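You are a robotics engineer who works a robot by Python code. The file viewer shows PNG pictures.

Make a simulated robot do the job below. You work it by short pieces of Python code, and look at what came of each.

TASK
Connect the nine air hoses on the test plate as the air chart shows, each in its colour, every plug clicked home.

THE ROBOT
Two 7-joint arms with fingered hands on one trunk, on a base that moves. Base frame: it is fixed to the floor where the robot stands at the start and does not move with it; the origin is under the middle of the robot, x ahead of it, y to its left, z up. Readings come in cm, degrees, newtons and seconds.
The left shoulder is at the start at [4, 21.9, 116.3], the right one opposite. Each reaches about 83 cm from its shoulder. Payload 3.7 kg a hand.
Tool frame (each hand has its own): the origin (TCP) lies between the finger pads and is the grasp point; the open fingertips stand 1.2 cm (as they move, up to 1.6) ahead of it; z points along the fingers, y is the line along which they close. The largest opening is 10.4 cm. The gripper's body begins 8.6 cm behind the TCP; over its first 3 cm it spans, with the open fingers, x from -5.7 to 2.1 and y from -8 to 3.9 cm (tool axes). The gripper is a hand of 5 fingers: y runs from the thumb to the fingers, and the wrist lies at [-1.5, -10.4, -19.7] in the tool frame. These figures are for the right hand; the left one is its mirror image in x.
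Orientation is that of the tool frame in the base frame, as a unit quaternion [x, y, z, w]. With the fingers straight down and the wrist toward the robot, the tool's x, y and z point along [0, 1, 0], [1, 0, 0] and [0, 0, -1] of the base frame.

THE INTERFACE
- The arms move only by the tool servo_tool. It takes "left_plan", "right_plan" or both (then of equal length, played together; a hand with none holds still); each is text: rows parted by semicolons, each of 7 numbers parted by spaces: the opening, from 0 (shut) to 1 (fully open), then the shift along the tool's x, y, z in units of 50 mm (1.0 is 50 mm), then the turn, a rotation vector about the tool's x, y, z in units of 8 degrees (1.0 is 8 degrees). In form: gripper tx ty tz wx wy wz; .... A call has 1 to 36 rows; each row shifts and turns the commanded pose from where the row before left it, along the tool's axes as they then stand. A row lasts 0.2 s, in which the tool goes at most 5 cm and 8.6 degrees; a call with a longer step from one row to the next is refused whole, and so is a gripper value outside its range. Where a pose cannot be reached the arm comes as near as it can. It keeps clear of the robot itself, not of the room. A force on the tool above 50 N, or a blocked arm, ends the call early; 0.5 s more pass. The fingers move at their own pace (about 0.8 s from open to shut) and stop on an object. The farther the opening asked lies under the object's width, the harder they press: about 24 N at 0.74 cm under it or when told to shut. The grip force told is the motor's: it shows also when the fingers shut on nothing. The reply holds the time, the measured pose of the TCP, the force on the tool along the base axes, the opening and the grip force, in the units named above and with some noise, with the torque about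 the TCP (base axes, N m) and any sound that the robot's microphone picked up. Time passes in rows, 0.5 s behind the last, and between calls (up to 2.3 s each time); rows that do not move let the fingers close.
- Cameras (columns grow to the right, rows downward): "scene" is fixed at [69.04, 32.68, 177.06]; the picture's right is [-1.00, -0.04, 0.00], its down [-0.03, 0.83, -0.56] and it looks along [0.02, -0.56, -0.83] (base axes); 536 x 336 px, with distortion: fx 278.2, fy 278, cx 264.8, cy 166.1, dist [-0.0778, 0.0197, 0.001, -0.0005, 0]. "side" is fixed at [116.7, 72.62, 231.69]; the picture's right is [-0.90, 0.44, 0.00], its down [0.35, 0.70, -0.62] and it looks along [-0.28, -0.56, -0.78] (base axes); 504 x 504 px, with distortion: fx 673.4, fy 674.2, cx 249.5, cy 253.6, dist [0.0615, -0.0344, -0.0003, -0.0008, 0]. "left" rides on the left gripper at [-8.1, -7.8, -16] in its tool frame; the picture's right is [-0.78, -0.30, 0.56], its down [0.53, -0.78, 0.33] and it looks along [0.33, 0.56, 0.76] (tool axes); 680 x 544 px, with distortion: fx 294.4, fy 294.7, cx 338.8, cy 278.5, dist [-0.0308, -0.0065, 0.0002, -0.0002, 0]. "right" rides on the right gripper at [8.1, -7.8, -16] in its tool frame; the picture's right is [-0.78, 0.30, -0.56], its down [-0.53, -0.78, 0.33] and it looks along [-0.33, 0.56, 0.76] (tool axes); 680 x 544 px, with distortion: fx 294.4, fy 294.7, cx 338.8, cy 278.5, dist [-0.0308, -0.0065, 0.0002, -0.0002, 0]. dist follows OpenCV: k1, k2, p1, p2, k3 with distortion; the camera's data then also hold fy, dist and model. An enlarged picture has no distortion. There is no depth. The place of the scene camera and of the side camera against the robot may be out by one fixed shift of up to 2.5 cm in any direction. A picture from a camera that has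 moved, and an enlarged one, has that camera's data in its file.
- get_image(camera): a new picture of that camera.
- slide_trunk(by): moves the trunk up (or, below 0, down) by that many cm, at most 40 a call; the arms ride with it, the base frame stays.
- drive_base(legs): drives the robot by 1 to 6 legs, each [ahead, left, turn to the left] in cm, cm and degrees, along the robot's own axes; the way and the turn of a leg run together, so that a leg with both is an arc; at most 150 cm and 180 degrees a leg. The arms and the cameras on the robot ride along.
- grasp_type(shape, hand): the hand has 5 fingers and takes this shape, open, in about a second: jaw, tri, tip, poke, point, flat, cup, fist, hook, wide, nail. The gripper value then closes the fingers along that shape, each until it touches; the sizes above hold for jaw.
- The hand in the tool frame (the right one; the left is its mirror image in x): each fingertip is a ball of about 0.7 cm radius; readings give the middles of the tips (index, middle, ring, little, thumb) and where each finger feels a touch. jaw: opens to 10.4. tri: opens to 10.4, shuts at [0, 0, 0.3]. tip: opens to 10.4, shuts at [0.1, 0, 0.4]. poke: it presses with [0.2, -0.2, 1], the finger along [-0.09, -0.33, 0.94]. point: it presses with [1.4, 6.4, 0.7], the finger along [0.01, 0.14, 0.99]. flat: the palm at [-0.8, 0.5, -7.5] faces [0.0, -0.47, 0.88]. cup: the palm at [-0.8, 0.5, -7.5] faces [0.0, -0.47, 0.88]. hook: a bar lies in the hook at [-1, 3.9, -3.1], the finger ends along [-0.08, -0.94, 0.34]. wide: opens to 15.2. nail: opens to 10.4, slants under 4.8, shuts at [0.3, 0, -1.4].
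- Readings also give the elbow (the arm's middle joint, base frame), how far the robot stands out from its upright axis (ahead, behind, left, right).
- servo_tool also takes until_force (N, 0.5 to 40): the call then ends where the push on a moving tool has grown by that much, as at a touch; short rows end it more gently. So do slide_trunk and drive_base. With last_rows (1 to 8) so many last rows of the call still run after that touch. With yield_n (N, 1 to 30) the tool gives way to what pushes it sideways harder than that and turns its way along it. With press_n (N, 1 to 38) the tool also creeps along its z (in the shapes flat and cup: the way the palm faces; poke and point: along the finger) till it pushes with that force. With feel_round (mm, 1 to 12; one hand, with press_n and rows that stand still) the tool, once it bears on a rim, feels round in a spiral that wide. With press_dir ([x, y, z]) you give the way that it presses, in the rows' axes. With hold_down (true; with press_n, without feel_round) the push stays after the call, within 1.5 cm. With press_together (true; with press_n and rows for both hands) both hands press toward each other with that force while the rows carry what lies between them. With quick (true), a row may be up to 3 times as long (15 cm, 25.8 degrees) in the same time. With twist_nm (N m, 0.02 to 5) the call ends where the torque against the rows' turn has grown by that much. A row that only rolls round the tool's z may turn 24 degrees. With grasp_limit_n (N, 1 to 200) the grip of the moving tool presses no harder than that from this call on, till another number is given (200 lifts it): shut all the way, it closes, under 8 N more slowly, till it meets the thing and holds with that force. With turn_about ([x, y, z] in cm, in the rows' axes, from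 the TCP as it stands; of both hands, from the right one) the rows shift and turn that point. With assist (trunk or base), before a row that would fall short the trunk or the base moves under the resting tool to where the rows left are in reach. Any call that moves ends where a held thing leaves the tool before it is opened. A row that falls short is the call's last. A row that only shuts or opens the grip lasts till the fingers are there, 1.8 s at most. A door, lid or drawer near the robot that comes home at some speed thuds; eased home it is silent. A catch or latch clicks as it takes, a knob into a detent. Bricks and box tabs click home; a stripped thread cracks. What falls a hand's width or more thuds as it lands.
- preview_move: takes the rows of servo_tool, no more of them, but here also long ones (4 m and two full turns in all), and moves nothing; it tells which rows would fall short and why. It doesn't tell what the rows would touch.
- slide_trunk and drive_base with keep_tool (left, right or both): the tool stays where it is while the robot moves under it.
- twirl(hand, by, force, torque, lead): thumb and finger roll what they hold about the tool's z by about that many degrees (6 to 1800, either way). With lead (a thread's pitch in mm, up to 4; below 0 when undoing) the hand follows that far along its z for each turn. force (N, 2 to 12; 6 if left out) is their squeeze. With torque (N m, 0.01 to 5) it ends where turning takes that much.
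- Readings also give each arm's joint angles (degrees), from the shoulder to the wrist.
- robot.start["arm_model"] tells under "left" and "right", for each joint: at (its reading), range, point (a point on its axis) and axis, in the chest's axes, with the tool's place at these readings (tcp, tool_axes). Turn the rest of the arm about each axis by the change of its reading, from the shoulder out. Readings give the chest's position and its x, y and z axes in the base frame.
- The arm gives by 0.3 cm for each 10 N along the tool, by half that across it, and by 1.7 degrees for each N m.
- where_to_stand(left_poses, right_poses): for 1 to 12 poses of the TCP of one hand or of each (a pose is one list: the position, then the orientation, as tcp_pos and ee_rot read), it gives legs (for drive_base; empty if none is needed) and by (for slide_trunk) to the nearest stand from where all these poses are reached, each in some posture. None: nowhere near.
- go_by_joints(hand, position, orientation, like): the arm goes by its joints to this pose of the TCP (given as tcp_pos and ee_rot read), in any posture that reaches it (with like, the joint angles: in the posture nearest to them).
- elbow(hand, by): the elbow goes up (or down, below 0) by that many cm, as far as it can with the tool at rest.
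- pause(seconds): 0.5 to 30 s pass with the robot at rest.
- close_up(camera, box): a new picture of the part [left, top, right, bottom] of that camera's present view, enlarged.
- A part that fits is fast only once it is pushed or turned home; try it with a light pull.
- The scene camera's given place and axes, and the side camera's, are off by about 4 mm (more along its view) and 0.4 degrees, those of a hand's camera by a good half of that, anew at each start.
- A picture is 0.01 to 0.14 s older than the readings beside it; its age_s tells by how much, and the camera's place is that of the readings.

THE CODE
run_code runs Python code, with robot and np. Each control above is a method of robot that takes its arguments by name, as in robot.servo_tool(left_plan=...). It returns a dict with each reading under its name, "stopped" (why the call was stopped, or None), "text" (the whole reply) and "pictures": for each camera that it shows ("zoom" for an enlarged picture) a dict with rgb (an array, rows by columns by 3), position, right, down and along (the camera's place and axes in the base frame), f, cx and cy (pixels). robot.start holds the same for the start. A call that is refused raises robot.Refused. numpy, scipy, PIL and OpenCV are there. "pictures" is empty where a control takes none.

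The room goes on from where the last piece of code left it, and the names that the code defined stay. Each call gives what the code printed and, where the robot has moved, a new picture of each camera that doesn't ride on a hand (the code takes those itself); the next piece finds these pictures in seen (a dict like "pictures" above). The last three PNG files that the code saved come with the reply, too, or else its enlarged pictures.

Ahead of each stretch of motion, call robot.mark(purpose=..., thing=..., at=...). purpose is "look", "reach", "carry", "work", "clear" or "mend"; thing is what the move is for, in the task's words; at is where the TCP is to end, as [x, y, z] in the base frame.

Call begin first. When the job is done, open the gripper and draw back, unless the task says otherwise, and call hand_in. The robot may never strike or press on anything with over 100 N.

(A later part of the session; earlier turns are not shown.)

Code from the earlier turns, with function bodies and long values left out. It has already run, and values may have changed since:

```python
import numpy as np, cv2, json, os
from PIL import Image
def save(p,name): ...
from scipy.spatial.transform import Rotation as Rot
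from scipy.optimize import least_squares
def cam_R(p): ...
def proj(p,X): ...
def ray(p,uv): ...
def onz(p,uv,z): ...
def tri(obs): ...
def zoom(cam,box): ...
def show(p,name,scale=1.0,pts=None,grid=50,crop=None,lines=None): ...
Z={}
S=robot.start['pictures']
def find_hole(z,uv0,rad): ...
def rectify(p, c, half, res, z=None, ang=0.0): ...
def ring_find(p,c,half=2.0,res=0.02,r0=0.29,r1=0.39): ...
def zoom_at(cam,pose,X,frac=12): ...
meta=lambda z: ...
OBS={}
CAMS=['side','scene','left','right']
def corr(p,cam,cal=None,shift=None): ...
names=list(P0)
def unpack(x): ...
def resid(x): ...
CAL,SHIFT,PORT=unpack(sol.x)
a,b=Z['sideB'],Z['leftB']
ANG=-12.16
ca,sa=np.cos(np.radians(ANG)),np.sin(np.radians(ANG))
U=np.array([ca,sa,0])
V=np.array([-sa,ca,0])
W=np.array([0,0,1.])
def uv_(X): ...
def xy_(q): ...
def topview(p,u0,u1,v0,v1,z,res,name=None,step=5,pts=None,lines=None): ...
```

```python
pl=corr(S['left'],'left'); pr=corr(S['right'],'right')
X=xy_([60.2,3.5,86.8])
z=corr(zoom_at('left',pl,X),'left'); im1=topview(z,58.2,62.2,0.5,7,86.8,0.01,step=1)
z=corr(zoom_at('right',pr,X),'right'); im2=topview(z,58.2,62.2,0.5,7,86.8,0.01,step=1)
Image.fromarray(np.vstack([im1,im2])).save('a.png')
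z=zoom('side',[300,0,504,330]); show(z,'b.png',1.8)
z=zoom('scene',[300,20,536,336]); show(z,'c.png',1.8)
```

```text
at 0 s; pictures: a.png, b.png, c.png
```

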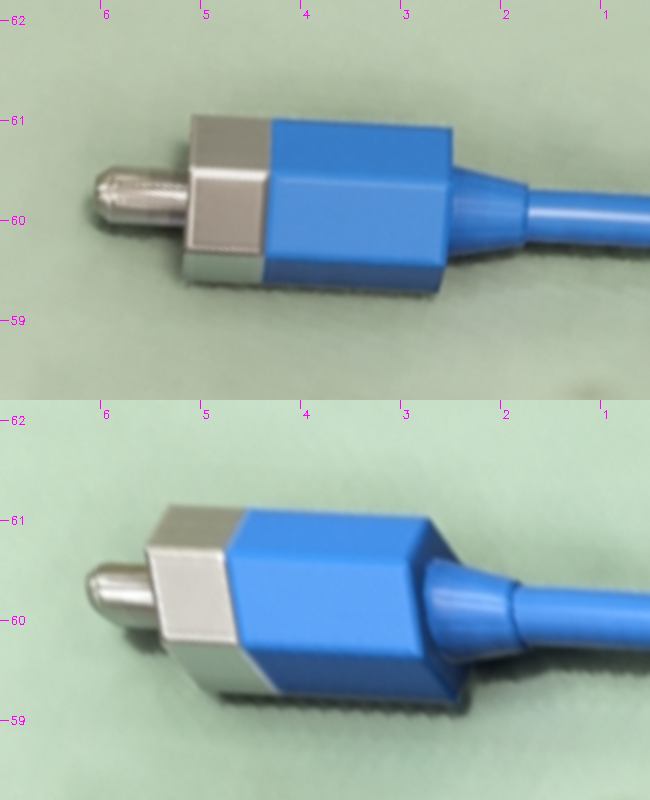

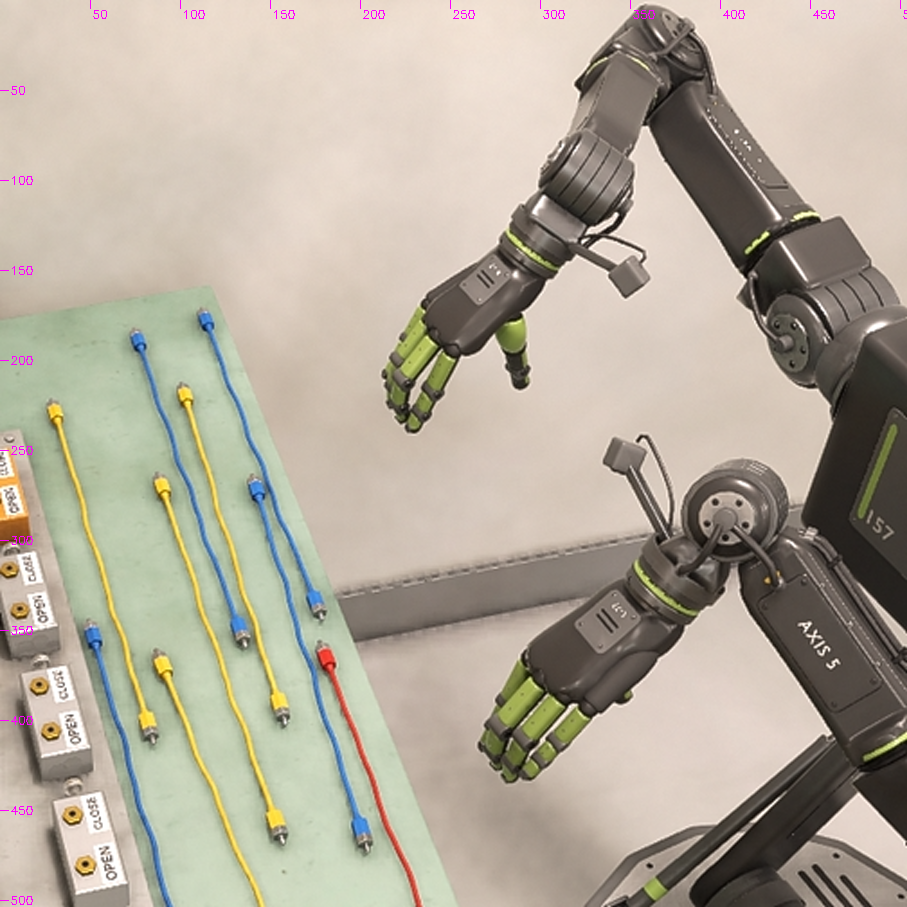

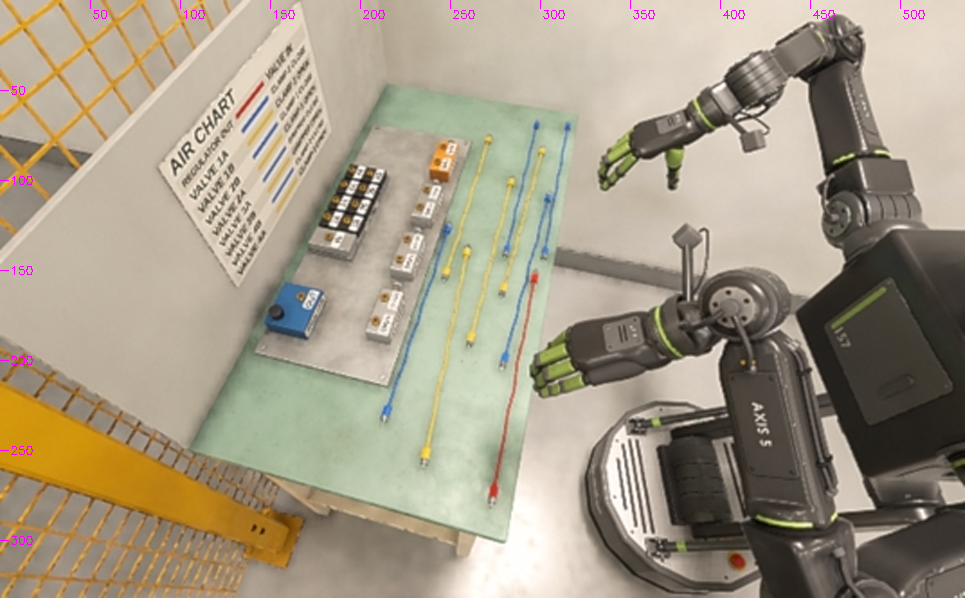

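```python
ps=corr(S['scene'],'scene'); pd=corr(S['side'],'side')
ims=[topview(p,-40,120,-160,80,0,0.4,step=20) for p in (ps,pd,pr,pl)]
Image.fromarray(np.vstack([np.hstack(ims[:2]),np.hstack(ims[2:])])).save('a.png')
z=zoom('right',[180,330,480,544]); show(z,'b.png',1.3)
z=zoom('side',[250,330,504,504]); show(z,'c.png',1.6)
```

```text
at 0 s; pictures: a.png, b.png, c.png
```

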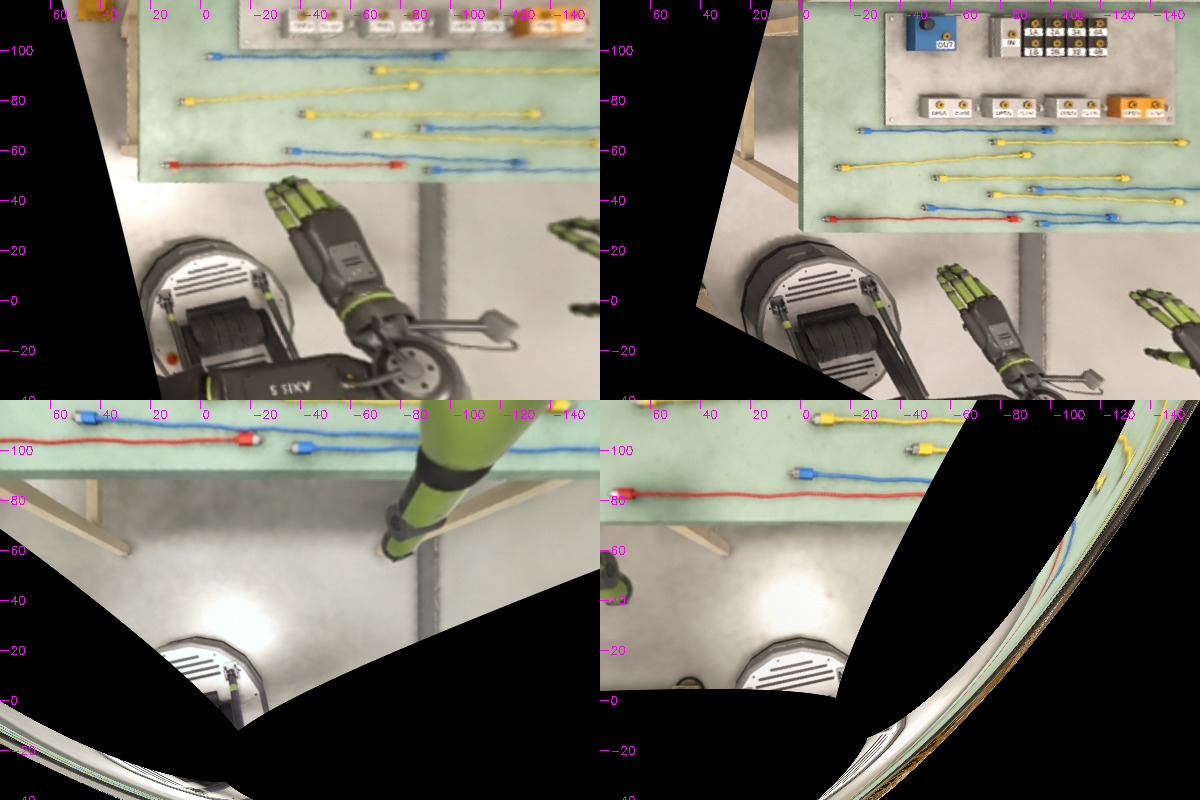

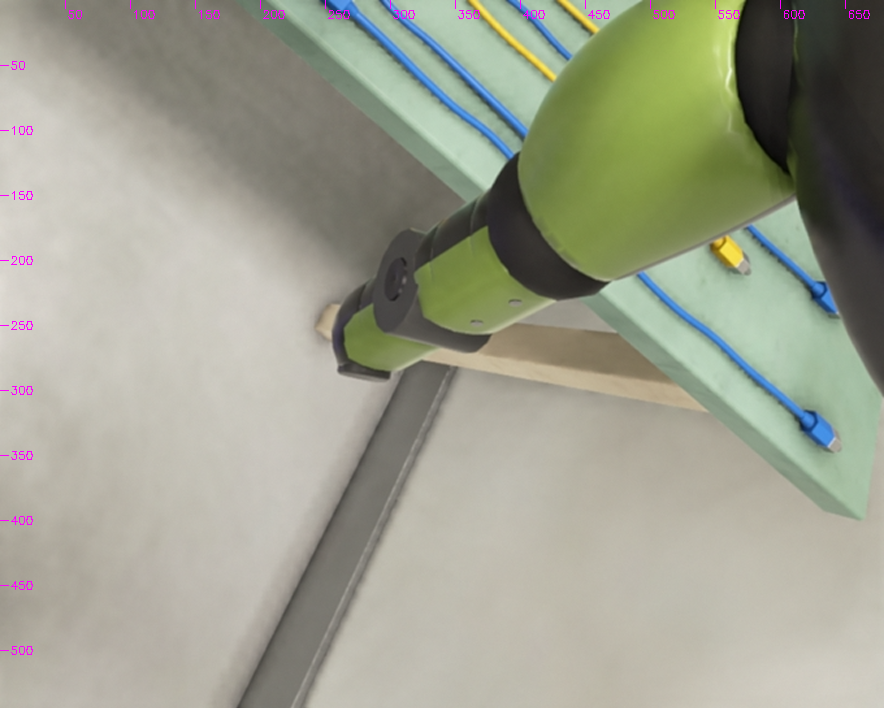

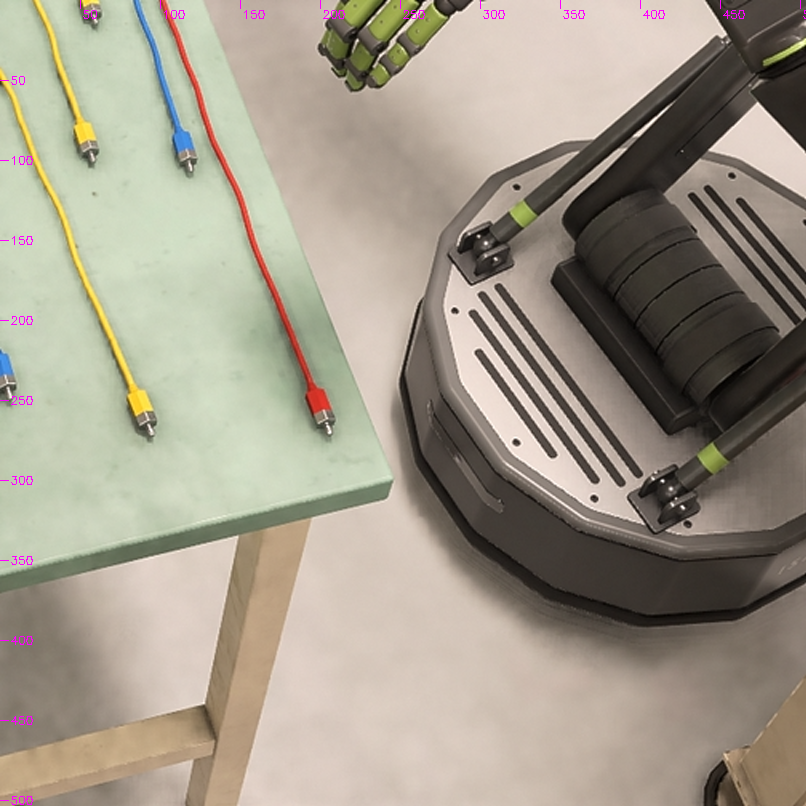

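```python
AM=robot.start['arm_model']
def rotm(ax,deg):
    ax=np.asarray(ax,float); ax=ax/np.linalg.norm(ax); t=np.radians(deg)
    K=np.array([[0,-ax[2],ax[1]],[ax[2],0,-ax[0]],[-ax[1],ax[0],0]]); return np.eye(3)+np.sin(t)*K+(1-np.cos(t))*K@K
def fk(h,q,full=False):
    m=AM[h]; R=np.eye(3); t=np.zeros(3); pts=[]; axs=[]
    for i in range(7):
        p=np.array(m['point'][i]); a=np.array(m['axis'][i]); pts.append(R@p+t); axs.append(R@a/np.linalg.norm(a))
        Ri=rotm(a,q[i]-m['at'][i]); t=t+R@(p-Ri@p); R=R@Ri
    P=R@np.array(m['tcp'])+t; Rt=R@np.array(m['tool_axes']).T
    return (P,Rt,np.array(pts),np.array(axs)) if full else (P,Rt)
for h in ('left','right'):
    P,R,pts,axs=fk(h,AM[h]['at'],True)
    print(h,P,np.linalg.norm(pts[3]-pts[1]),np.linalg.norm(pts[5]-pts[3]),(pts[5]-P)@R,(pts[6]-P)@R,axs[6]@R)
    P,R,pts,axs=fk(h,[0]*7,True); print(pts,axs,P,R)
def ik(h,P,R,q0,it=100,wnull=0.0,qref=None):
    lo,hi=np.array(AM[h]['range']).T; q=np.array(q0,float)
    for k in range(it):
        p,r,pts,axs=fk(h,q,True)
        e=np.r_[(P-p)/20,Rot.from_matrix(R@r.T).as_rotvec()]
        J=np.vstack([(np.cross(axs,p-pts)/20).T,axs.T])
        Jp=J.T@np.linalg.inv(J@J.T+1e-4*np.eye(6)); dq=np.degrees(Jp@e)
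        if wnull and k<it-8:
            mid=(lo+hi)/2; g=-((q-mid)/((hi-lo)/2))**5*30
            dq+=wnull*(np.eye(7)-Jp@J)@g
        mx=np.abs(dq).max()
        if mx>15: dq*=15/mx
        q=np.clip(q+dq,lo,hi)
        if mx<0.01: break
    p,r=fk(h,q); return q,np.linalg.norm(P-p),np.degrees(np.linalg.norm(Rot.from_matrix(R@r.T).as_rotvec()))
```

```text
left [52.16  5.46 -0.14] 31.781381341911494 29.34281002221839 [  1.5  -10.45 -19.72] [  1.5   -7.14 -15.34] [-0.  -0.6 -0.8]
[[  3.81  15.22   0.04]
 [  3.82  22.07   0.03]
 [  3.83  22.06  -9.49]
 [  5.87  22.03 -31.69]
 [  3.89  22.01 -41.05]
 [  3.93  21.98 -60.96]
 [  3.94  21.97 -66.46]] [[ 0. -1.  0.]
 [ 1.  0.  0.]
 [-0.  0.  1.]
 [-0. -1.  0.]
 [-0.  0.  1.]
 [-0. -1.  0.]
 [-0.  0.  1.]] [  0.44  20.45 -83.01] [[ 0.   0.8 -0.6]
 [ 1.  -0.  -0. ]
 [-0.  -0.6 -0.8]]
right [ 37.58 -31.08  -2.68] 31.78138448840767 29.34782615458937 [ -1.5  -10.44 -19.72] [ -1.49  -7.13 -15.33] [0.  0.6 0.8]
[[  3.81 -14.9    0.09]
 [  3.81 -21.76   0.09]
 [  3.82 -21.78  -9.43]
 [  5.86 -21.81 -31.62]
 [  3.88 -21.82 -41.  ]
 [  3.91 -21.85 -60.91]
 [  3.92 -21.85 -66.41]] [[ 0. -1.  0.]
 [-1. -0. -0.]
 [ 0. -0. -1.]
 [ 0. -1.  0.]
 [ 0. -0. -1.]
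 [ 0. -1.  0.]
 [ 0. -0. -1.]] [  0.41 -20.38 -82.95] [[-0.   0.8 -0.6]
 [ 1.  -0.  -0. ]
 [-0.  -0.6 -0.8]]
at 0 s; pictures: none, as the robot has not moved
```

```python
TB=np.array([U,V,W]).T   # table axes -> base
def Rz(d): return rotm([0,0,1],d)
SG={'right':1,'left':-1}
def R_tilt(h,t,yaw=0):
    # table axes. t>0: fingers lean toward the hand's own outer side (pick), t<0: toward the middle (insert)
    s=SG[h]; t=np.radians(t)
    y=np.array([1.,0,0]); z=np.array([0,-s*np.sin(t),-np.cos(t)]); x=np.cross(y,z)
    return Rz(yaw)@np.array([x,y,z]).T
rng=np.random.default_rng(0)
def sols(h,P,R,n=14):
    lo,hi=np.array(AM[h]['range']).T; out=[]
    for i in range(n):
        q0=AM[h]['at'] if i==0 else lo+(hi-lo)*(0.15+0.7*rng.random(7))
        q,e,a=ik(h,P,R,q0,60,0.5)
        if e<0.1 and a<0.5:
            m=np.minimum(q-lo,hi-q).min()
            if not any(np.abs(q-o[1]).max()<25 for o in out): out.append((m,q,fk(h,q,True)[2][3]))
    return sorted(out,key=lambda o:-o[0])
for u0 in (15,25,33):
  for ut in (56.2,76.6):
    P=np.array([ut-u0,-22.3,86.8-120]); 
    for psi in (45,):
        print('pick',u0,ut,psi)
        for m,q,e in sols('right',P,R_tilt('right',psi))[:4]: print('   %.0f'%m,q.round(),e.round())
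for u0 in (33,):
  for (ut,vt) in ((105.9,0),(86.2,-10)):
    for g in (0,-43,-90):
        P=np.array([ut-u0,vt,93.7-120]); print('ins',u0,ut,g)
        for m,q,e in sols('right',P,R_tilt('right',-45,g))[:4]: print('   %.0f'%m,q.round(),e.round())
```

```text
pick 15 56.2 45
   16 [ -0.  -7. -20. 118. -53. -86. -11.] [  6. -17. -31.]
   11 [  95.   20. -136.  118. -137.   99.  -84.] [ 34. -31.   1.]
   3 [  14.   17.  -41.  118.  145.  107. -169.] [ 13. -30. -29.]
pick 15 76.6 45
   28 [ 68.  20. -89.  70.  17. -87.  44.] [ 32. -31. -11.]
   25 [ 39.   2. -29.  70. -31. -83.   9.] [ 25. -22. -23.]
   3 [  40.    4.  -33.   70.  152.   84. -169.] [ 26. -23. -23.]
pick 25 56.2 45
   10 [-17.  -2. -29. 134. -60. -88.  -6.] [ -4. -20. -31.]
   1 [  88.   17. -137.  134.   44. -114.  113.] [ 35. -30.  -2.]
   0 [  -3.   17.  -43.  134.  131.  109. -172.] [  3. -30. -31.]
pick 25 76.6 45
   18 [ 18.  -5. -18.  97. -46. -85.  -6.] [ 15. -18. -29.]
   16 [  76.   28. -107.   97.   26.  -99.   64.] [ 32. -35.  -7.]
   11 [  51.   28.  -73.   97.    2. -104.   40.] [ 27. -35. -18.]
   4 [ 15. -19.  -5.  97. 124.  73. 165.] [ 14. -12. -28.]
pick 33 56.2 45
   2 [-33.   3. -37. 142. -69. -87.   1.] [-12. -22. -28.]
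   1 [  88.   -2. -146.  142.   59. -113.  142.] [ 35. -20.  -3.]
pick 33 76.6 45
   21 [  6.  -2. -23. 114. -49. -90.  -7.] [  9. -20. -31.]
   4 [  18.   17.  -41.  114.  148.  106. -168.] [ 15. -30. -29.]
   2 [  64.   34.  -97.  114.   15. -113.   62.] [ 28. -38. -12.]
ins 33 105.9 0
   21 [ 67.  -1. -31.  23.  66. -43.  10.] [ 34. -20. -10.]
   5 [ 77. -18.  92.  23. -35. -49. -18.] [ 34. -14.  -7.]
   4 [  73.    4.  -67.   23.  -79.   36. -168.] [ 34. -22.  -9.]
   0 [  86.   -0. -147.   23. -157.  -28.  -15.] [ 35. -20.  -4.]
ins 33 105.9 -43
   21 [ 54.  -2. -41.  55.  -2. -55. 101.] [ 30. -20. -17.]
   21 [  85.    6. -111.   55. -143.   45.  -36.] [ 35. -23.  -3.]
   4 [  47.  -19.   -4.   55.  155.   51. -103.] [ 27. -11. -19.]
ins 33 105.9 -90
ins 33 86.2 0
   42 [ 25.  26. -18. 102.  52. -64.  40.] [ 18. -35. -25.]
   42 [ 69.  53. -87. 102.  59. -24.  77.] [ 23. -46.  -7.]
   42 [  73.   53.  -93.  102. -122.   22.  -99.] [ 24. -46.  -6.]
   42 [  46.   48.  -56.  102. -119.   39. -119.] [ 21. -44. -15.]
ins 33 86.2 -43
   27 [ 18.  14. -27. 117.  -6. -78.  90.] [ 15. -29. -29.]
   0 [ 112.   20. -147.  117.   19.  -62. -165.] [ 32. -32.  10.]
ins 33 86.2 -90
   18 [ 100.    5. -127.   98. -120.   97.   24.] [ 35. -23.   4.]
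   17 [ 101.    3. -130.   98.   62.  -95. -154.] [ 35. -22.   5.]
   8 [  21.  -15.  -29.   98.  -57. -100.  115.] [ 16. -13. -28.]
at 0 s; pictures: none, as the robot has not moved
```

```python
robot.mark(purpose='reach',thing='first air hose, both plugs',at=[52.7,5.1,116.0])
r=robot.grasp_type(shape='tip',hand='left'); 
r=robot.grasp_type(shape='tip',hand='right'); print(r['text'])
LAST=r
z=zoom('side',[395,0,504,160]);
z=zoom('side',[305,60,415,170]); a=show(z,'a.png',1.3)
z=zoom('side',[335,190,445,300]); b=show(z,'b.png',1.3)
Image.fromarray(np.hstack([a,b])).save('a.png')
z=zoom('scene',[340,60,440,130]); a=show(z,'b.png',1.3)
z=zoom('scene',[305,175,405,245]); b=show(z,'b.png',1.3)
Image.fromarray(np.hstack([a,b])).save('b.png')
save(robot.get_image(camera='right')['pictures']['right'],'c.png')
```

```text
time_s: 1.8
left_tcp_pos: [52.68, 5.11, 115.97]
left_ee_rot: [0.708, 0.707, 0.001, -0.001]
left_force: [0.0, -0.5, -0.3]
left_ft_torque: [-0.01, 0.0, -0.02]
left_grip_width: 10.42
left_gripper_force: 0.0
left_shape: tip
left_fingertips: [[-0.06, 5.77, 0.18], [0.89, -0.36, -4.72], [2.52, -0.67, -5.51], [3.51, -0.84, -6.14], [0.01, -6.02, 0.22]]
left_joint angles: [97.7, 19.9, -63.1, 92.1, 62.2, -105.3, 61.8]
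left_elbow: [33.85, 31.34, 121.31]
right_tcp_pos: [37.96, -31.36, 113.32]
right_ee_rot: [0.708, 0.707, 0.0, -0.001]
right_force: [-0.2, -0.7, -0.1]
right_ft_torque: [0.0, 0.01, -0.02]
right_grip_width: 10.33
right_gripper_force: 0.0
right_shape: tip
right_fingertips: [[0.03, 5.78, 0.27], [-0.89, -0.38, -4.26], [-2.49, -0.79, -5.05], [-3.55, -0.96, -5.59], [0.14, -5.93, 0.24]]
right_joint angles: [-1.2, 107.6, 29.9, 127.3, -84.6, 74.1, -133.4]
right_elbow: [6.0, -51.74, 126.92]
trunk travel left (down, up): [-40.0, 7.1]
robot x, y, heading: [-0.04, 0.12, -0.1]
stands out: [59.3, 34.4, 38.2, 59.6]
chest position: [0.28, -0.19, 116.31]
chest axes: [[1.0, 0.0, -0.0016], [0.0, 1.0, 0.0014], [0.0016, -0.0014, 1.0]]
at 2 s; pictures: scene, side, a.png, b.png, c.png
```

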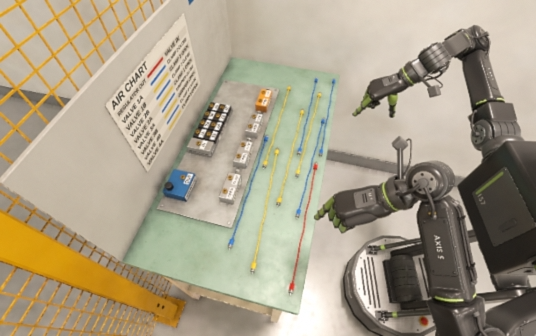

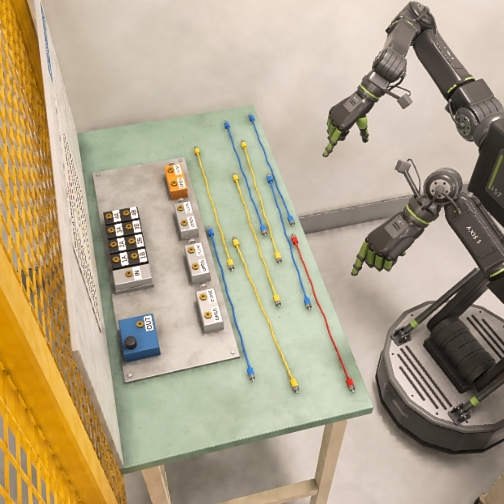

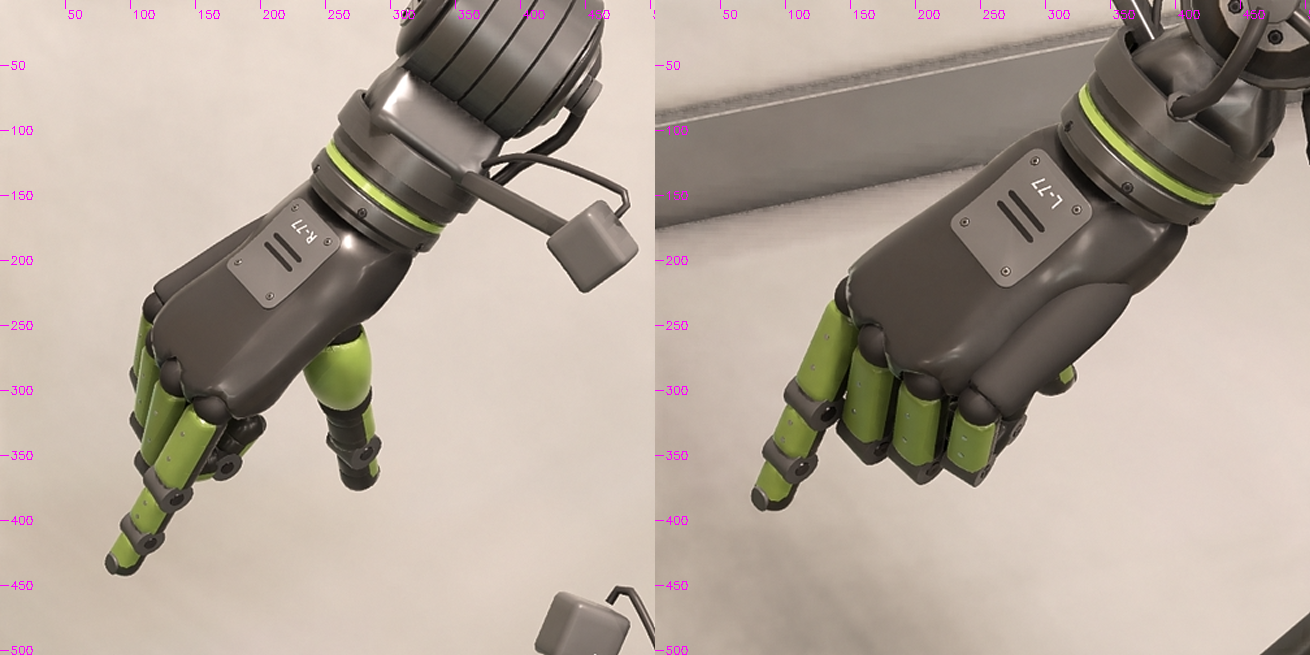

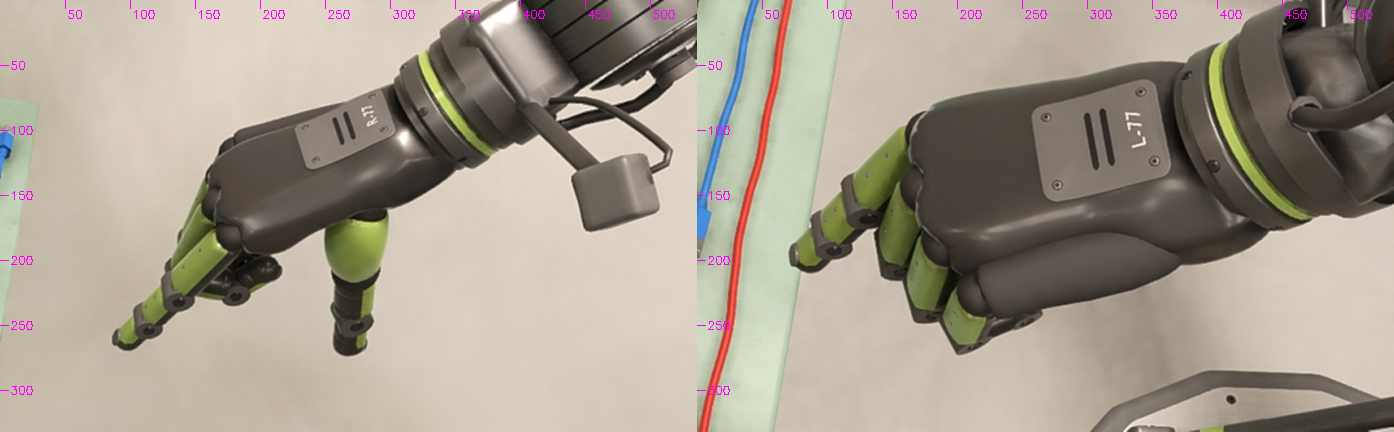

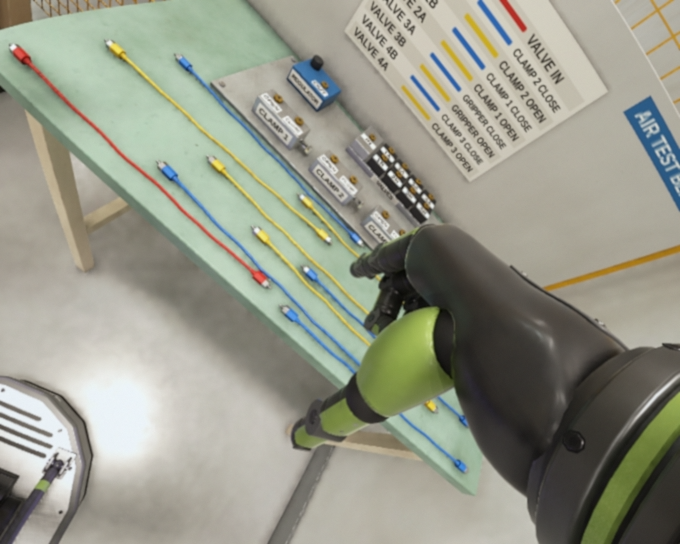

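```python
topview(pl,-40,140,-40,160,0,0.25,'a.png',step=20)
zs=corr(zoom('side',[335,190,445,300]),'side'); zc=corr(zoom('scene',[305,175,405,245]),'scene')
def pose(r,h): return np.array(r[h+'_tcp_pos']),Rot.from_quat(r[h+'_ee_rot']).as_matrix()
P,R=pose(LAST,'left')
feat={'idx_tip':((775,497),(808,256)),'mid_pip':((868,455),(893,272)),'ring_pip':((918,475),(927,316)),'lit_pip':((968,477),(962,345)),
      'lit_mcp':((980,405),(975,293)),'idx_mcp':((848,297),(916,128)),'idx_pip':((817,408),(855,210))}
for k,(a,b) in feat.items():
    X,res=tri([(zs,((a[0]-655)/1.3,a[1]/1.3)),(zc,((b[0]-697)/1.3,b[1]/1.3))]); print(k,(X-P)@R,np.round(res,2))
z=zoom('left',[0,200,400,544]); show(z,'b.png',1.2)
```

```text
idx_tip [0.12 5.68 0.22] [0.06 0.06]
mid_pip [ 1.73  3.15 -2.53] [0.05 0.05]
ring_pip [ 3.41  2.15 -2.73] [0.1 0.1]
lit_pip [ 4.97  1.37 -4.01] [0.08 0.08]
lit_mcp [ 5.08  1.95 -8.57] [0.04 0.04]
idx_mcp [-1.01  3.23 -8.37] [0.03 0.03]
idx_pip [ 0.39  4.78 -4.65] [0.01 0.01]
at 2 s; pictures: a.png, b.png
```

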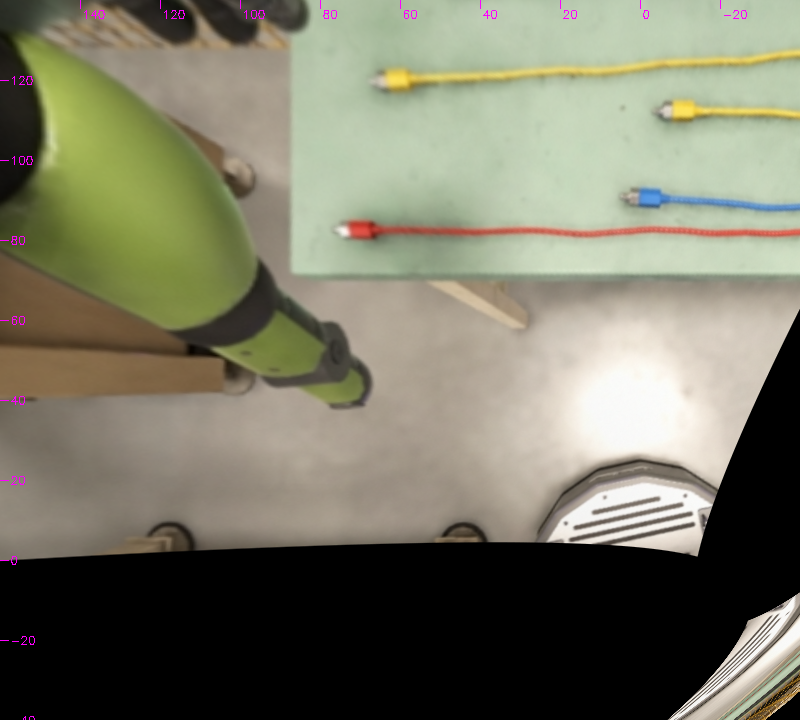

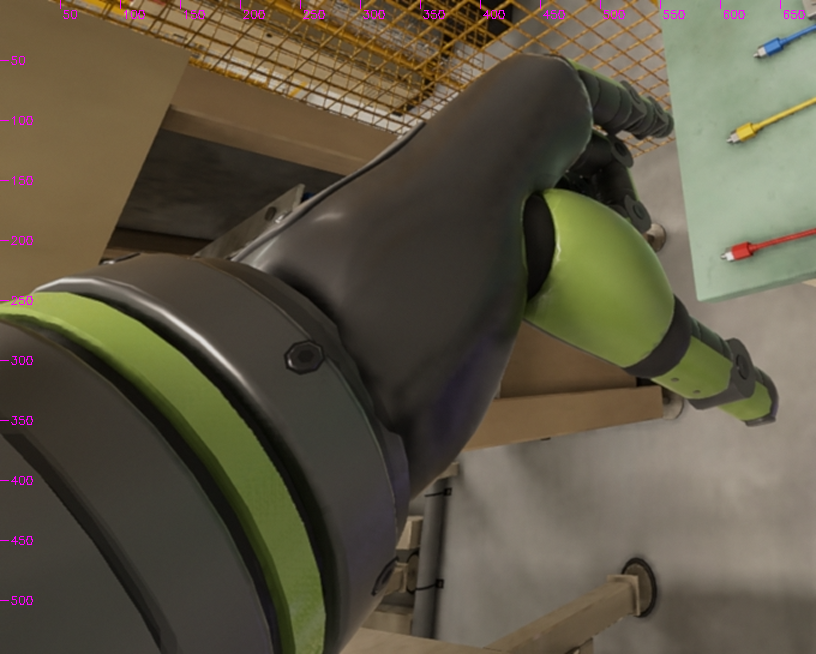

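```python
PSI=48.; PHI=90-PSI
def best(h,P,R,q0s):
    lo,hi=np.array(AM[h]['range']).T; out=[]
    for q0 in q0s:
        q,e,a=ik(h,P,R,q0,80,0.6)
        if e<0.1 and a<0.5: out.append((np.minimum(q-lo,hi-q).min(),q,fk(h,q,True)[2][3]))
    return max(out,key=lambda o:o[0]) if out else None
seeds=[[30,10,-40,90,-30,-85,10],[60,25,-80,80,10,-80,40],[50,20,-50,70,30,-50,60]]
for zc_ in (110,116,122):
    for du in (35,40,45,50,55,60):
        b=best('right',np.array([du,-22.3,86.8-zc_]),R_tilt('right',PSI),seeds); print('pick',zc_,du,None if b is None else ('%.0f'%b[0],b[1].round(),b[2].round()))
for zc_ in (116,):
  for u0 in (33,37):
    for nm,(ut,vt,g) in {'A':(105.9,-8,-20),'A2':(105.9,-20,-20),'B':(101,-8,-20),'act':(86.2,-15,-45),'act2':(86.2,-15,-70),'act3':(86.2,0,-45),'act4':(86.2,10,-45)}.items():
        b=best('right',np.array([ut-u0,vt,93.7-zc_]),R_tilt('right',-PHI,g),seeds); print(nm,zc_,u0,None if b is None else ('%.0f'%b[0],b[1].round(),b[2].round()))
```

```text
pick 110 35 ('7', array([  0., -12., -28., 137., -65., -99., -29.]), array([  6., -14., -31.]))
pick 110 40 ('12', array([  9., -11., -23., 128., -59., -99., -27.]), array([ 10., -15., -30.]))
pick 110 45 ('13', array([ 17., -10., -21., 119., -54., -98., -24.]), array([ 15., -16., -29.]))
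pick 110 50 ('15', array([ 25.,  -8., -19., 108., -49., -97., -20.]), array([ 19., -17., -28.]))
pick 110 55 ('18', array([ 32.,  -5., -19.,  96., -44., -95., -14.]), array([ 22., -18., -25.]))
pick 110 60 ('21', array([ 41.,  -2., -23.,  83., -38., -93.,  -7.]), array([ 26., -20., -22.]))
pick 116 35 ('12', array([ -7.,  -6., -28., 132., -61., -93., -16.]), array([  2., -17., -31.]))
pick 116 40 ('17', array([  2.,  -6., -24., 123., -56., -93., -15.]), array([  7., -18., -31.]))
pick 116 45 ('18', array([ 11.,  -5., -22., 114., -52., -93., -13.]), array([ 12., -18., -31.]))
pick 116 50 ('19', array([ 19.,  -4., -22., 104., -47., -92., -10.]), array([ 16., -19., -29.]))
pick 116 55 ('21', array([ 28.,  -2., -23.,  92., -42., -90.,  -5.]), array([ 20., -20., -27.]))
pick 116 60 ('24', array([ 38.,   1., -28.,  78., -35., -88.,   2.]), array([ 25., -22., -24.]))
pick 122 35 ('20', array([-11.,  -1., -28., 124., -59., -87.,  -4.]), array([ -0., -20., -31.]))
pick 122 40 ('21', array([ -2.,  -2., -26., 116., -54., -88.,  -4.]), array([  5., -20., -32.]))
pick 122 45 ('25', array([  9.,   2., -27., 107., -48., -90.,  -0.]), array([ 10., -22., -31.]))
pick 122 50 ('23', array([ 16.,   0., -25.,  97., -46., -87.,   0.]), array([ 14., -21., -30.]))
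pick 122 55 ('25', array([ 26.,   2., -28.,  85., -40., -86.,   5.]), array([ 19., -22., -28.]))
pick 122 60 ('28', array([ 37.,   5., -35.,  71., -32., -84.,  13.]), array([ 24., -23., -24.]))
A 116 33 ('41', array([ 63.,  18., -50.,  58.,  45., -47.,  65.]), array([ 32., -30., -12.]))
A2 116 33 ('51', array([ 61.,  28., -43.,  56.,  59., -47.,  46.]), array([ 30., -36., -12.]))
B 116 33 ('47', array([ 56.,  24., -47.,  76.,  38., -53.,  73.]), array([ 29., -33., -15.]))
act 116 33 ('22', array([ 27.,  27., -30., 122.,   6., -87.,  96.]), array([ 19., -35., -25.]))
act2 116 33 ('18', array([ 20.,  -5., -20., 117., -35., -96.,  89.]), array([ 17., -19., -29.]))
act3 116 33 ('22', array([ 30.,  -0., -39., 110., -17., -93.,  94.]), array([ 21., -20., -27.]))
act4 116 33 ('15', array([ 39.,  -8., -53.,  96., -18., -95., 108.]), array([ 25., -16., -23.]))
A 116 37 ('46', array([ 57.,  23., -48.,  74.,  39., -52.,  72.]), array([ 30., -33., -15.]))
A2 116 37 ('58', array([ 56.,  35., -44.,  72.,  56., -49.,  56.]), array([ 27., -39., -14.]))
B 116 37 ('51', array([ 51.,  28., -46.,  89.,  35., -58.,  78.]), array([ 27., -35., -17.]))
act 116 37 ('14', array([ 21.,  27., -28., 130.,   3., -91.,  96.]), array([ 16., -35., -26.]))
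act2 116 37 ('17', array([ 14.,  -6., -21., 125., -39., -97.,  86.]), array([ 13., -18., -30.]))
act3 116 37 ('20', array([ 22.,  -3., -39., 118., -24., -95.,  90.]), array([ 17., -19., -29.]))
act4 116 37 ('12', array([ 31., -11., -52., 103., -26., -98., 103.]), array([ 21., -14., -26.]))
at 2 s; pictures: none, as the robot has not moved
```

```python
from scipy.interpolate import PchipInterpolator, CubicHermiteSpline
R0=np.array([[0,1,0],[1,0,0],[0,0,-1.]]).T
def tpose(h,r=None):
    r=LAST if r is None else r
    P,R=pose(r,h); return TB.T@P, TB.T@R
def eul(R): return Rot.from_matrix(R@R0.T).as_euler('ZXY',degrees=True)
def from_eul(e): return Rot.from_euler('ZXY',e,degrees=True).as_matrix()@R0
GRIP={'left':1.0,'right':1.0}
def sample(h,keys,n,start=None):
    # keys: (row, pos, R, grip); None keeps the last value
    P,R=tpose(h) if start is None else start
    T=[0]; Y=[np.r_[P,eul(R)]]; G=[GRIP[h]]
    for (t,p,r_,g) in keys:
        T.append(t); Y.append(np.r_[Y[-1][:3] if p is None else p, Y[-1][3:] if r_ is None else eul(r_)]); G.append(G[-1] if g is None else g)
    T=np.array(T,float); Y=np.array(Y)
    d=PchipInterpolator(T,Y).derivative()(T) if len(T)>2 else np.zeros_like(Y); d[0]=0; d[-1]=0
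    f=CubicHermiteSpline(T,Y,d); ts=np.minimum(np.arange(n+1),T[-1])
    Ys=f(ts); return [(y[:3],from_eul(y[3:]),float(np.interp(t,T,G))) for y,t in zip(Ys,ts)]
def rows(path):
    out=[]; ms=mr=0
    for (p0,r0,_),(p1,r1,g) in zip(path[:-1],path[1:]):
        t=r0.T@(p1-p0); w=np.degrees(Rot.from_matrix(r0.T@r1).as_rotvec())
        ms=max(ms,np.linalg.norm(t)); mr=max(mr,np.linalg.norm(w))
        out.append('%.4f '%g+' '.join('%.5f'%x for x in np.r_[t/5,w/8]))
    return '; '.join(out),ms,mr
def brief(r):
    s='t=%.1f stopped=%s'%(r['time_s'],r['stopped'])
    for h in('left','right'):
        P,R=tpose(h,r); s+='\n %s P%s e%s F%s w=%.2f gf=%.1f q%s'%(h[0],P,eul(R).round(1),(TB.T@np.array(r[h+'_force'])).round(1),r[h+'_grip_width'],r[h+'_gripper_force'],np.array(r[h+'_joint angles']).round().astype(int))
    known=('time_s','left_tcp','left_ee','left_force','left_ft','left_grip','left_shape','left_fingertips','left_joint','left_elbow','right_tcp','right_ee','right_force','right_ft','right_grip','right_shape','right_fingertips','right_joint','right_elbow','trunk travel','robot x','stands out','chest')
    for l in r['text'].split('\n'):
        if not l.startswith(known): s+='\n  | '+l
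    print(s)
def move(L=None,Rr=None,preview=False,quiet=False,**kw):
    global LAST
    n=int(max([k[-1][0] for k in (L,Rr) if k])); a={}; paths={}
    for h,k in(('left',L),('right',Rr)):
        if k:
            paths[h]=sample(h,k,n); a[h+'_plan'],ms,mr=rows(paths[h])
            if preview or ms>5 or mr>8.6: print(h,'max step %.1f cm %.1f deg'%(ms,mr))
    if preview:
        r=robot.preview_move(**a); print(r['text']); return paths
    r=robot.servo_tool(**a,**kw); LAST=r
    for h in paths: GRIP[h]=paths[h][-1][2]
    if not quiet: brief(r)
    return r
def basepose(r=None):
    r=LAST if r is None else r; x,y,hd=r['robot x, y, heading']; return TB.T@np.array([x,y,0]),hd
def drive(u,v,**kw):
    global LAST
    P,hd=basepose(); d=Rz(-hd)@(TB@(np.array([u,v,0])-P)); th=ANG-hd
    if abs(th)<0.5: th=0
    if th: # the way of an arc is given along the robot's own turning axes
        t=np.radians(th); A=np.array([[np.sin(t),-(1-np.cos(t))],[1-np.cos(t),np.sin(t)]])/t; d[:2]=np.linalg.solve(A,d[:2])
    LAST=robot.drive_base(legs=[[float(d[0]),float(d[1]),float(th)]],**kw); print('base',basepose(),LAST['chest position']); brief(LAST)
def mark(purpose,thing,p): robot.mark(purpose=purpose,thing=thing,at=[round(float(x),1) for x in TB@np.asarray(p,float)])
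mark('reach','red hose',[72,16,121])
LAST=robot.slide_trunk(by=5)
drive(19,5)
```

```text
base (array([19.45,  4.74,  0.  ]), -12.4) [20.16, 0.46, 121.27]
t=5.4 stopped=None
 l P[ 71.87   9.79 120.77] e[-0.2  0.1  0.3] F[-0.2  0.3 -0.8] w=10.42 gf=0.0 q[  98   20  -63   92   62 -105   62]
 r P[ 57.18 -26.59 118.29] e[-0.2  0.1  0.1] F[0.3 0.9 0.8] w=10.41 gf=0.1 q[  -1  108   30  127  -85   74 -133]
at 5 s; pictures: scene, side
```

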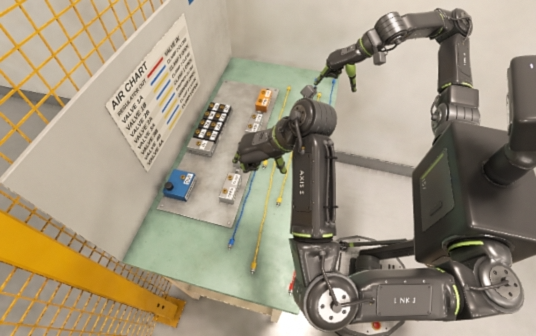

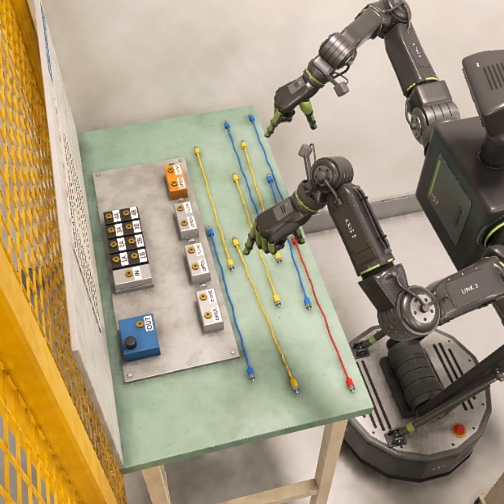

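```python
VIEWS=[]   # (cam, {port:(meta,uv)})
for cam in CAMS: VIEWS.append((cam,{k:v for (c,k),v in OBS.items() if c==cam}))
def grab(cam): return robot.get_image(camera=cam)['pictures'][cam]
def look_ports(cam,keys=None,thr=0.84,half=0.62+0.7,add=True):
    p=grab(cam); pc=corr(p,cam); o={}; err={}
    for k in (keys or names):
        z=zoom_at(cam,pc,PORT[k])
        if z is None or (PORT[k]-pc['position'])@pc['along']<3: continue
        Xw,uv,mx,t=ring_find(corr(z,cam),PORT[k],half=half)
        if mx>thr: o[k]=(meta(z),uv); err[k]=(TB.T@(Xw-PORT[k]))[:2].round(2)
    if add and o: VIEWS.append((cam,o))
    print(cam,err); return p
def fitall():
    global CAL,SHIFT,PORT
    hv=[i for i,(c,o) in enumerate(VIEWS) if c in('left','right')]; n0=27+3*len(names)
    def res(x):
        cal,sh,P=unpack(x); r=[]
        for i,(cam,o) in enumerate(VIEWS):
            c=cal[cam]
            if i in hv:
                e=x[n0+6*hv.index(i):n0+6*hv.index(i)+6]; c=c+e; r+=list(e[:3]/0.04)+list(e[3:]/0.07)
            for k,(p,uv) in o.items():
                q=corr(p,cam,c,sh); d=np.linalg.norm(P[k]-q['position'])
                r+=list((proj(q,P[k])[0]-uv)/q['f']*d/(0.015+d*0.0002))
        for c in CAMS:
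            s=(0.4,0.4) if c in('side','scene') else (0.2,0.2)
            r+=list(cal[c][:3]/s[0])+list(cal[c][3:]/s[1])
        r+=list(sh/1.3)
        for grp in (['IN','1A','1B','2A','2B','3A','3B','4A','4B'],['C1O','C1C','C2O','C2C','C3O','C3C'],['GO','GC']):
            zs=np.array([P[k][2] for k in grp]); r+=list((zs-zs.mean())/0.02)
        return np.array(r)
    x0=np.r_[np.concatenate([CAL[c] for c in CAMS]),SHIFT,np.concatenate([PORT[k] for k in names]),np.zeros(6*len(hv))]
    s=least_squares(res,x0,loss='soft_l1',f_scale=2); CAL,SHIFT,PORT=unpack(s.x)
    sd=np.sqrt(np.diag(np.linalg.inv(s.jac.T@s.jac)))
    print('cost',s.cost,len(s.fun),'max',np.abs(s.fun).max(),'sd',sd[30:33]); print(CAL,SHIFT)
    print({k:uv_(PORT[k]) for k in ('OUT','IN','4A','C1O','GC')})
a=look_ports('left'); b=look_ports('right'); save(a,'a.png'); save(b,'b.png')
fitall()
```

```text
left {'OUT': array([-0.2 , -0.17]), 'IN': array([-0.28, -0.19]), '1A': array([-0.32, -0.18]), '1B': array([-0.31, -0.18]), '2A': array([-0.34, -0.19]), '2B': array([-0.34, -0.16]), '3A': array([-0.36, -0.18]), '3B': array([-0.35, -0.17]), '4A': array([-0.37, -0.18]), '4B': array([-0.38, -0.14]), 'C1O': array([-0.23, -0.13]), 'C1C': array([-0.24, -0.14]), 'C2O': array([-0.28, -0.13]), 'C2C': array([-0.31, -0.12]), 'C3O': array([-0.35, -0.11])}
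right {'OUT': array([ 0.03, -0.19]), 'IN': array([-0.02, -0.25]), '1A': array([-0.04, -0.27]), '1B': array([-0.05, -0.25]), '2A': array([-0.03, -0.3 ]), '2B': array([-0.07, -0.27]), '3A': array([-0.06, -0.3 ]), '3B': array([-0.08, -0.31]), '4A': array([-0.07, -0.33]), '4B': array([-0.09, -0.31]), 'C1O': array([-0.04, -0.16]), 'C1C': array([-0.05, -0.18]), 'C2O': array([-0.09, -0.21]), 'C2C': array([-0.12, -0.22]), 'C3O': array([-0.12, -0.26]), 'C3C': array([-0.16, -0.27])}
cost 13.444740947092258 248 max 2.685492414544411 sd [0.25 0.21 0.24]
{'side': array([ 0.14,  0.02,  0.08,  0.15, -0.26, -0.27]), 'scene': array([-0.13, -0.09,  0.11,  0.12,  0.05, -0.09]), 'left': array([-0.04, -0.04, -0.22, -0.08,  0.07,  0.02]), 'right': array([-0.54, -0.01, -0.03,  0.02, -0.06, -0.25])} [-0.15 -1.13 -1.47]
{'OUT': array([102.22,   2.42,  92.04]), 'IN': array([102.65, -13.39,  92.04]), '4A': array([105.16, -34.26,  92.05]), 'C1O': array([85.8 ,  3.97, 92.07]), 'GC': array([ 85.59, -47.75,  92.1 ])}
at 5 s; pictures: a.png, b.png
```

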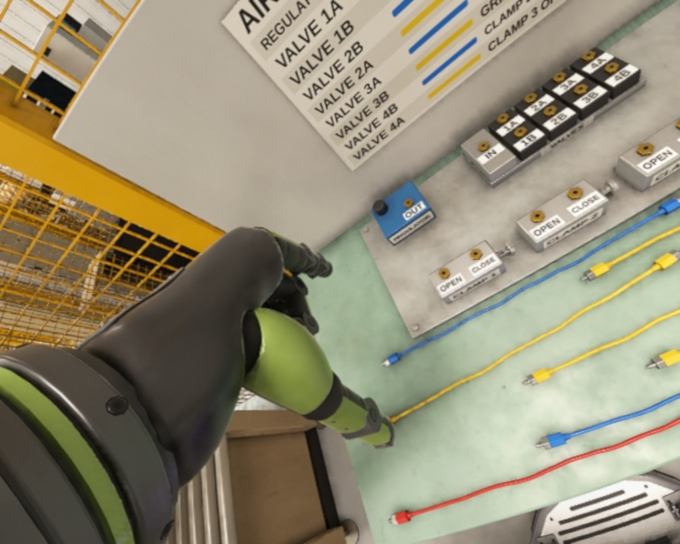

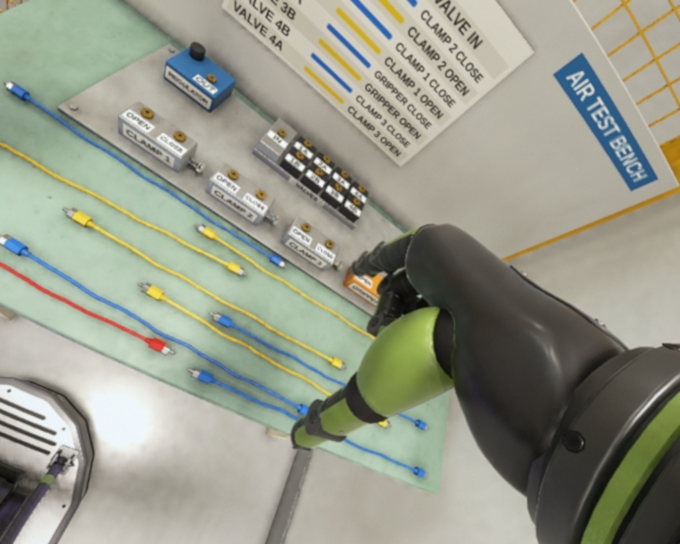

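```python
show(zoom('right',[270,205,400,310]),'a.png',1.0,grid=0)
def plug_fit_show(cam,c,name=None,half=(2.0,3.5),z=None,res=0.01,pts=None):
    p=corr(grab(cam),cam); X=xy_([c[0],c[1],ZAX if z is None else z]); zz=zoom_at(cam,p,X,frac=10)
    if zz is None: return np.zeros((int(2*half[0]/res),int(2*half[1]/res),3),np.uint8)
    return topview(corr(zz,cam),c[0]-half[0],c[0]+half[0],c[1]-half[1],c[1]+half[1],ZAX if z is None else z,res,name,step=1,pts=pts)
ZAX=87.0
ims=[plug_fit_show('left',(57.4,28),res=0.0125),plug_fit_show('side',(57.4,28),res=0.0125),plug_fit_show('right',(57.4,-17.5),res=0.0125),plug_fit_show('side',(57.4,-17.5),res=0.0125)]
Image.fromarray(np.vstack([np.hstack(ims[:2]),np.hstack(ims[2:])])).save('b.png')
def chest(r=None):
    r=LAST if r is None else r; return np.array(r['chest position']),np.array(r['chest axes']).T
def posture(h,P,R,sd=None):
    c,A=chest(); return best(h,A.T@(TB@P-c),A.T@TB@R,sd or (seeds if h=='right' else [[s[0],s[1],s[2],s[3],s[4],s[5],s[6]] for s in seeds]))
for h,P in(('right',[57.4,-15,95]),('left',[57.4,28,95])):
    print(h,posture(h,np.array(P),R_tilt(h,PSI)))
ph=move(L=[(10,[57.4,28,95],R_tilt('left',PSI),0.3)],preview=True)
```

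```text
right (np.float64(12.093832220051231), array([  2.18, -10.91, -29.52, 127.14, -63.13, -97.33, -19.69]), array([  6.78, -14.84, -30.79]))
left (np.float64(13.25335272155408), array([  1.2 ,  -8.28, -24.14, 130.75, -58.68, -95.52, -22.44]), array([  6.35,  16.65, -31.18]))
left max step 5.1 cm 7.1 deg
every row is in reach
left fingertips at the last pose, as now bent (base frame): [[67.6, 14.4, 95.0], [60.9, 12.7, 99.0], [60.7, 13.3, 100.7], [60.6, 13.5, 102.0], [56.1, 16.9, 95.0]]
at 5 s; pictures: scene, side, a.png, b.png
```

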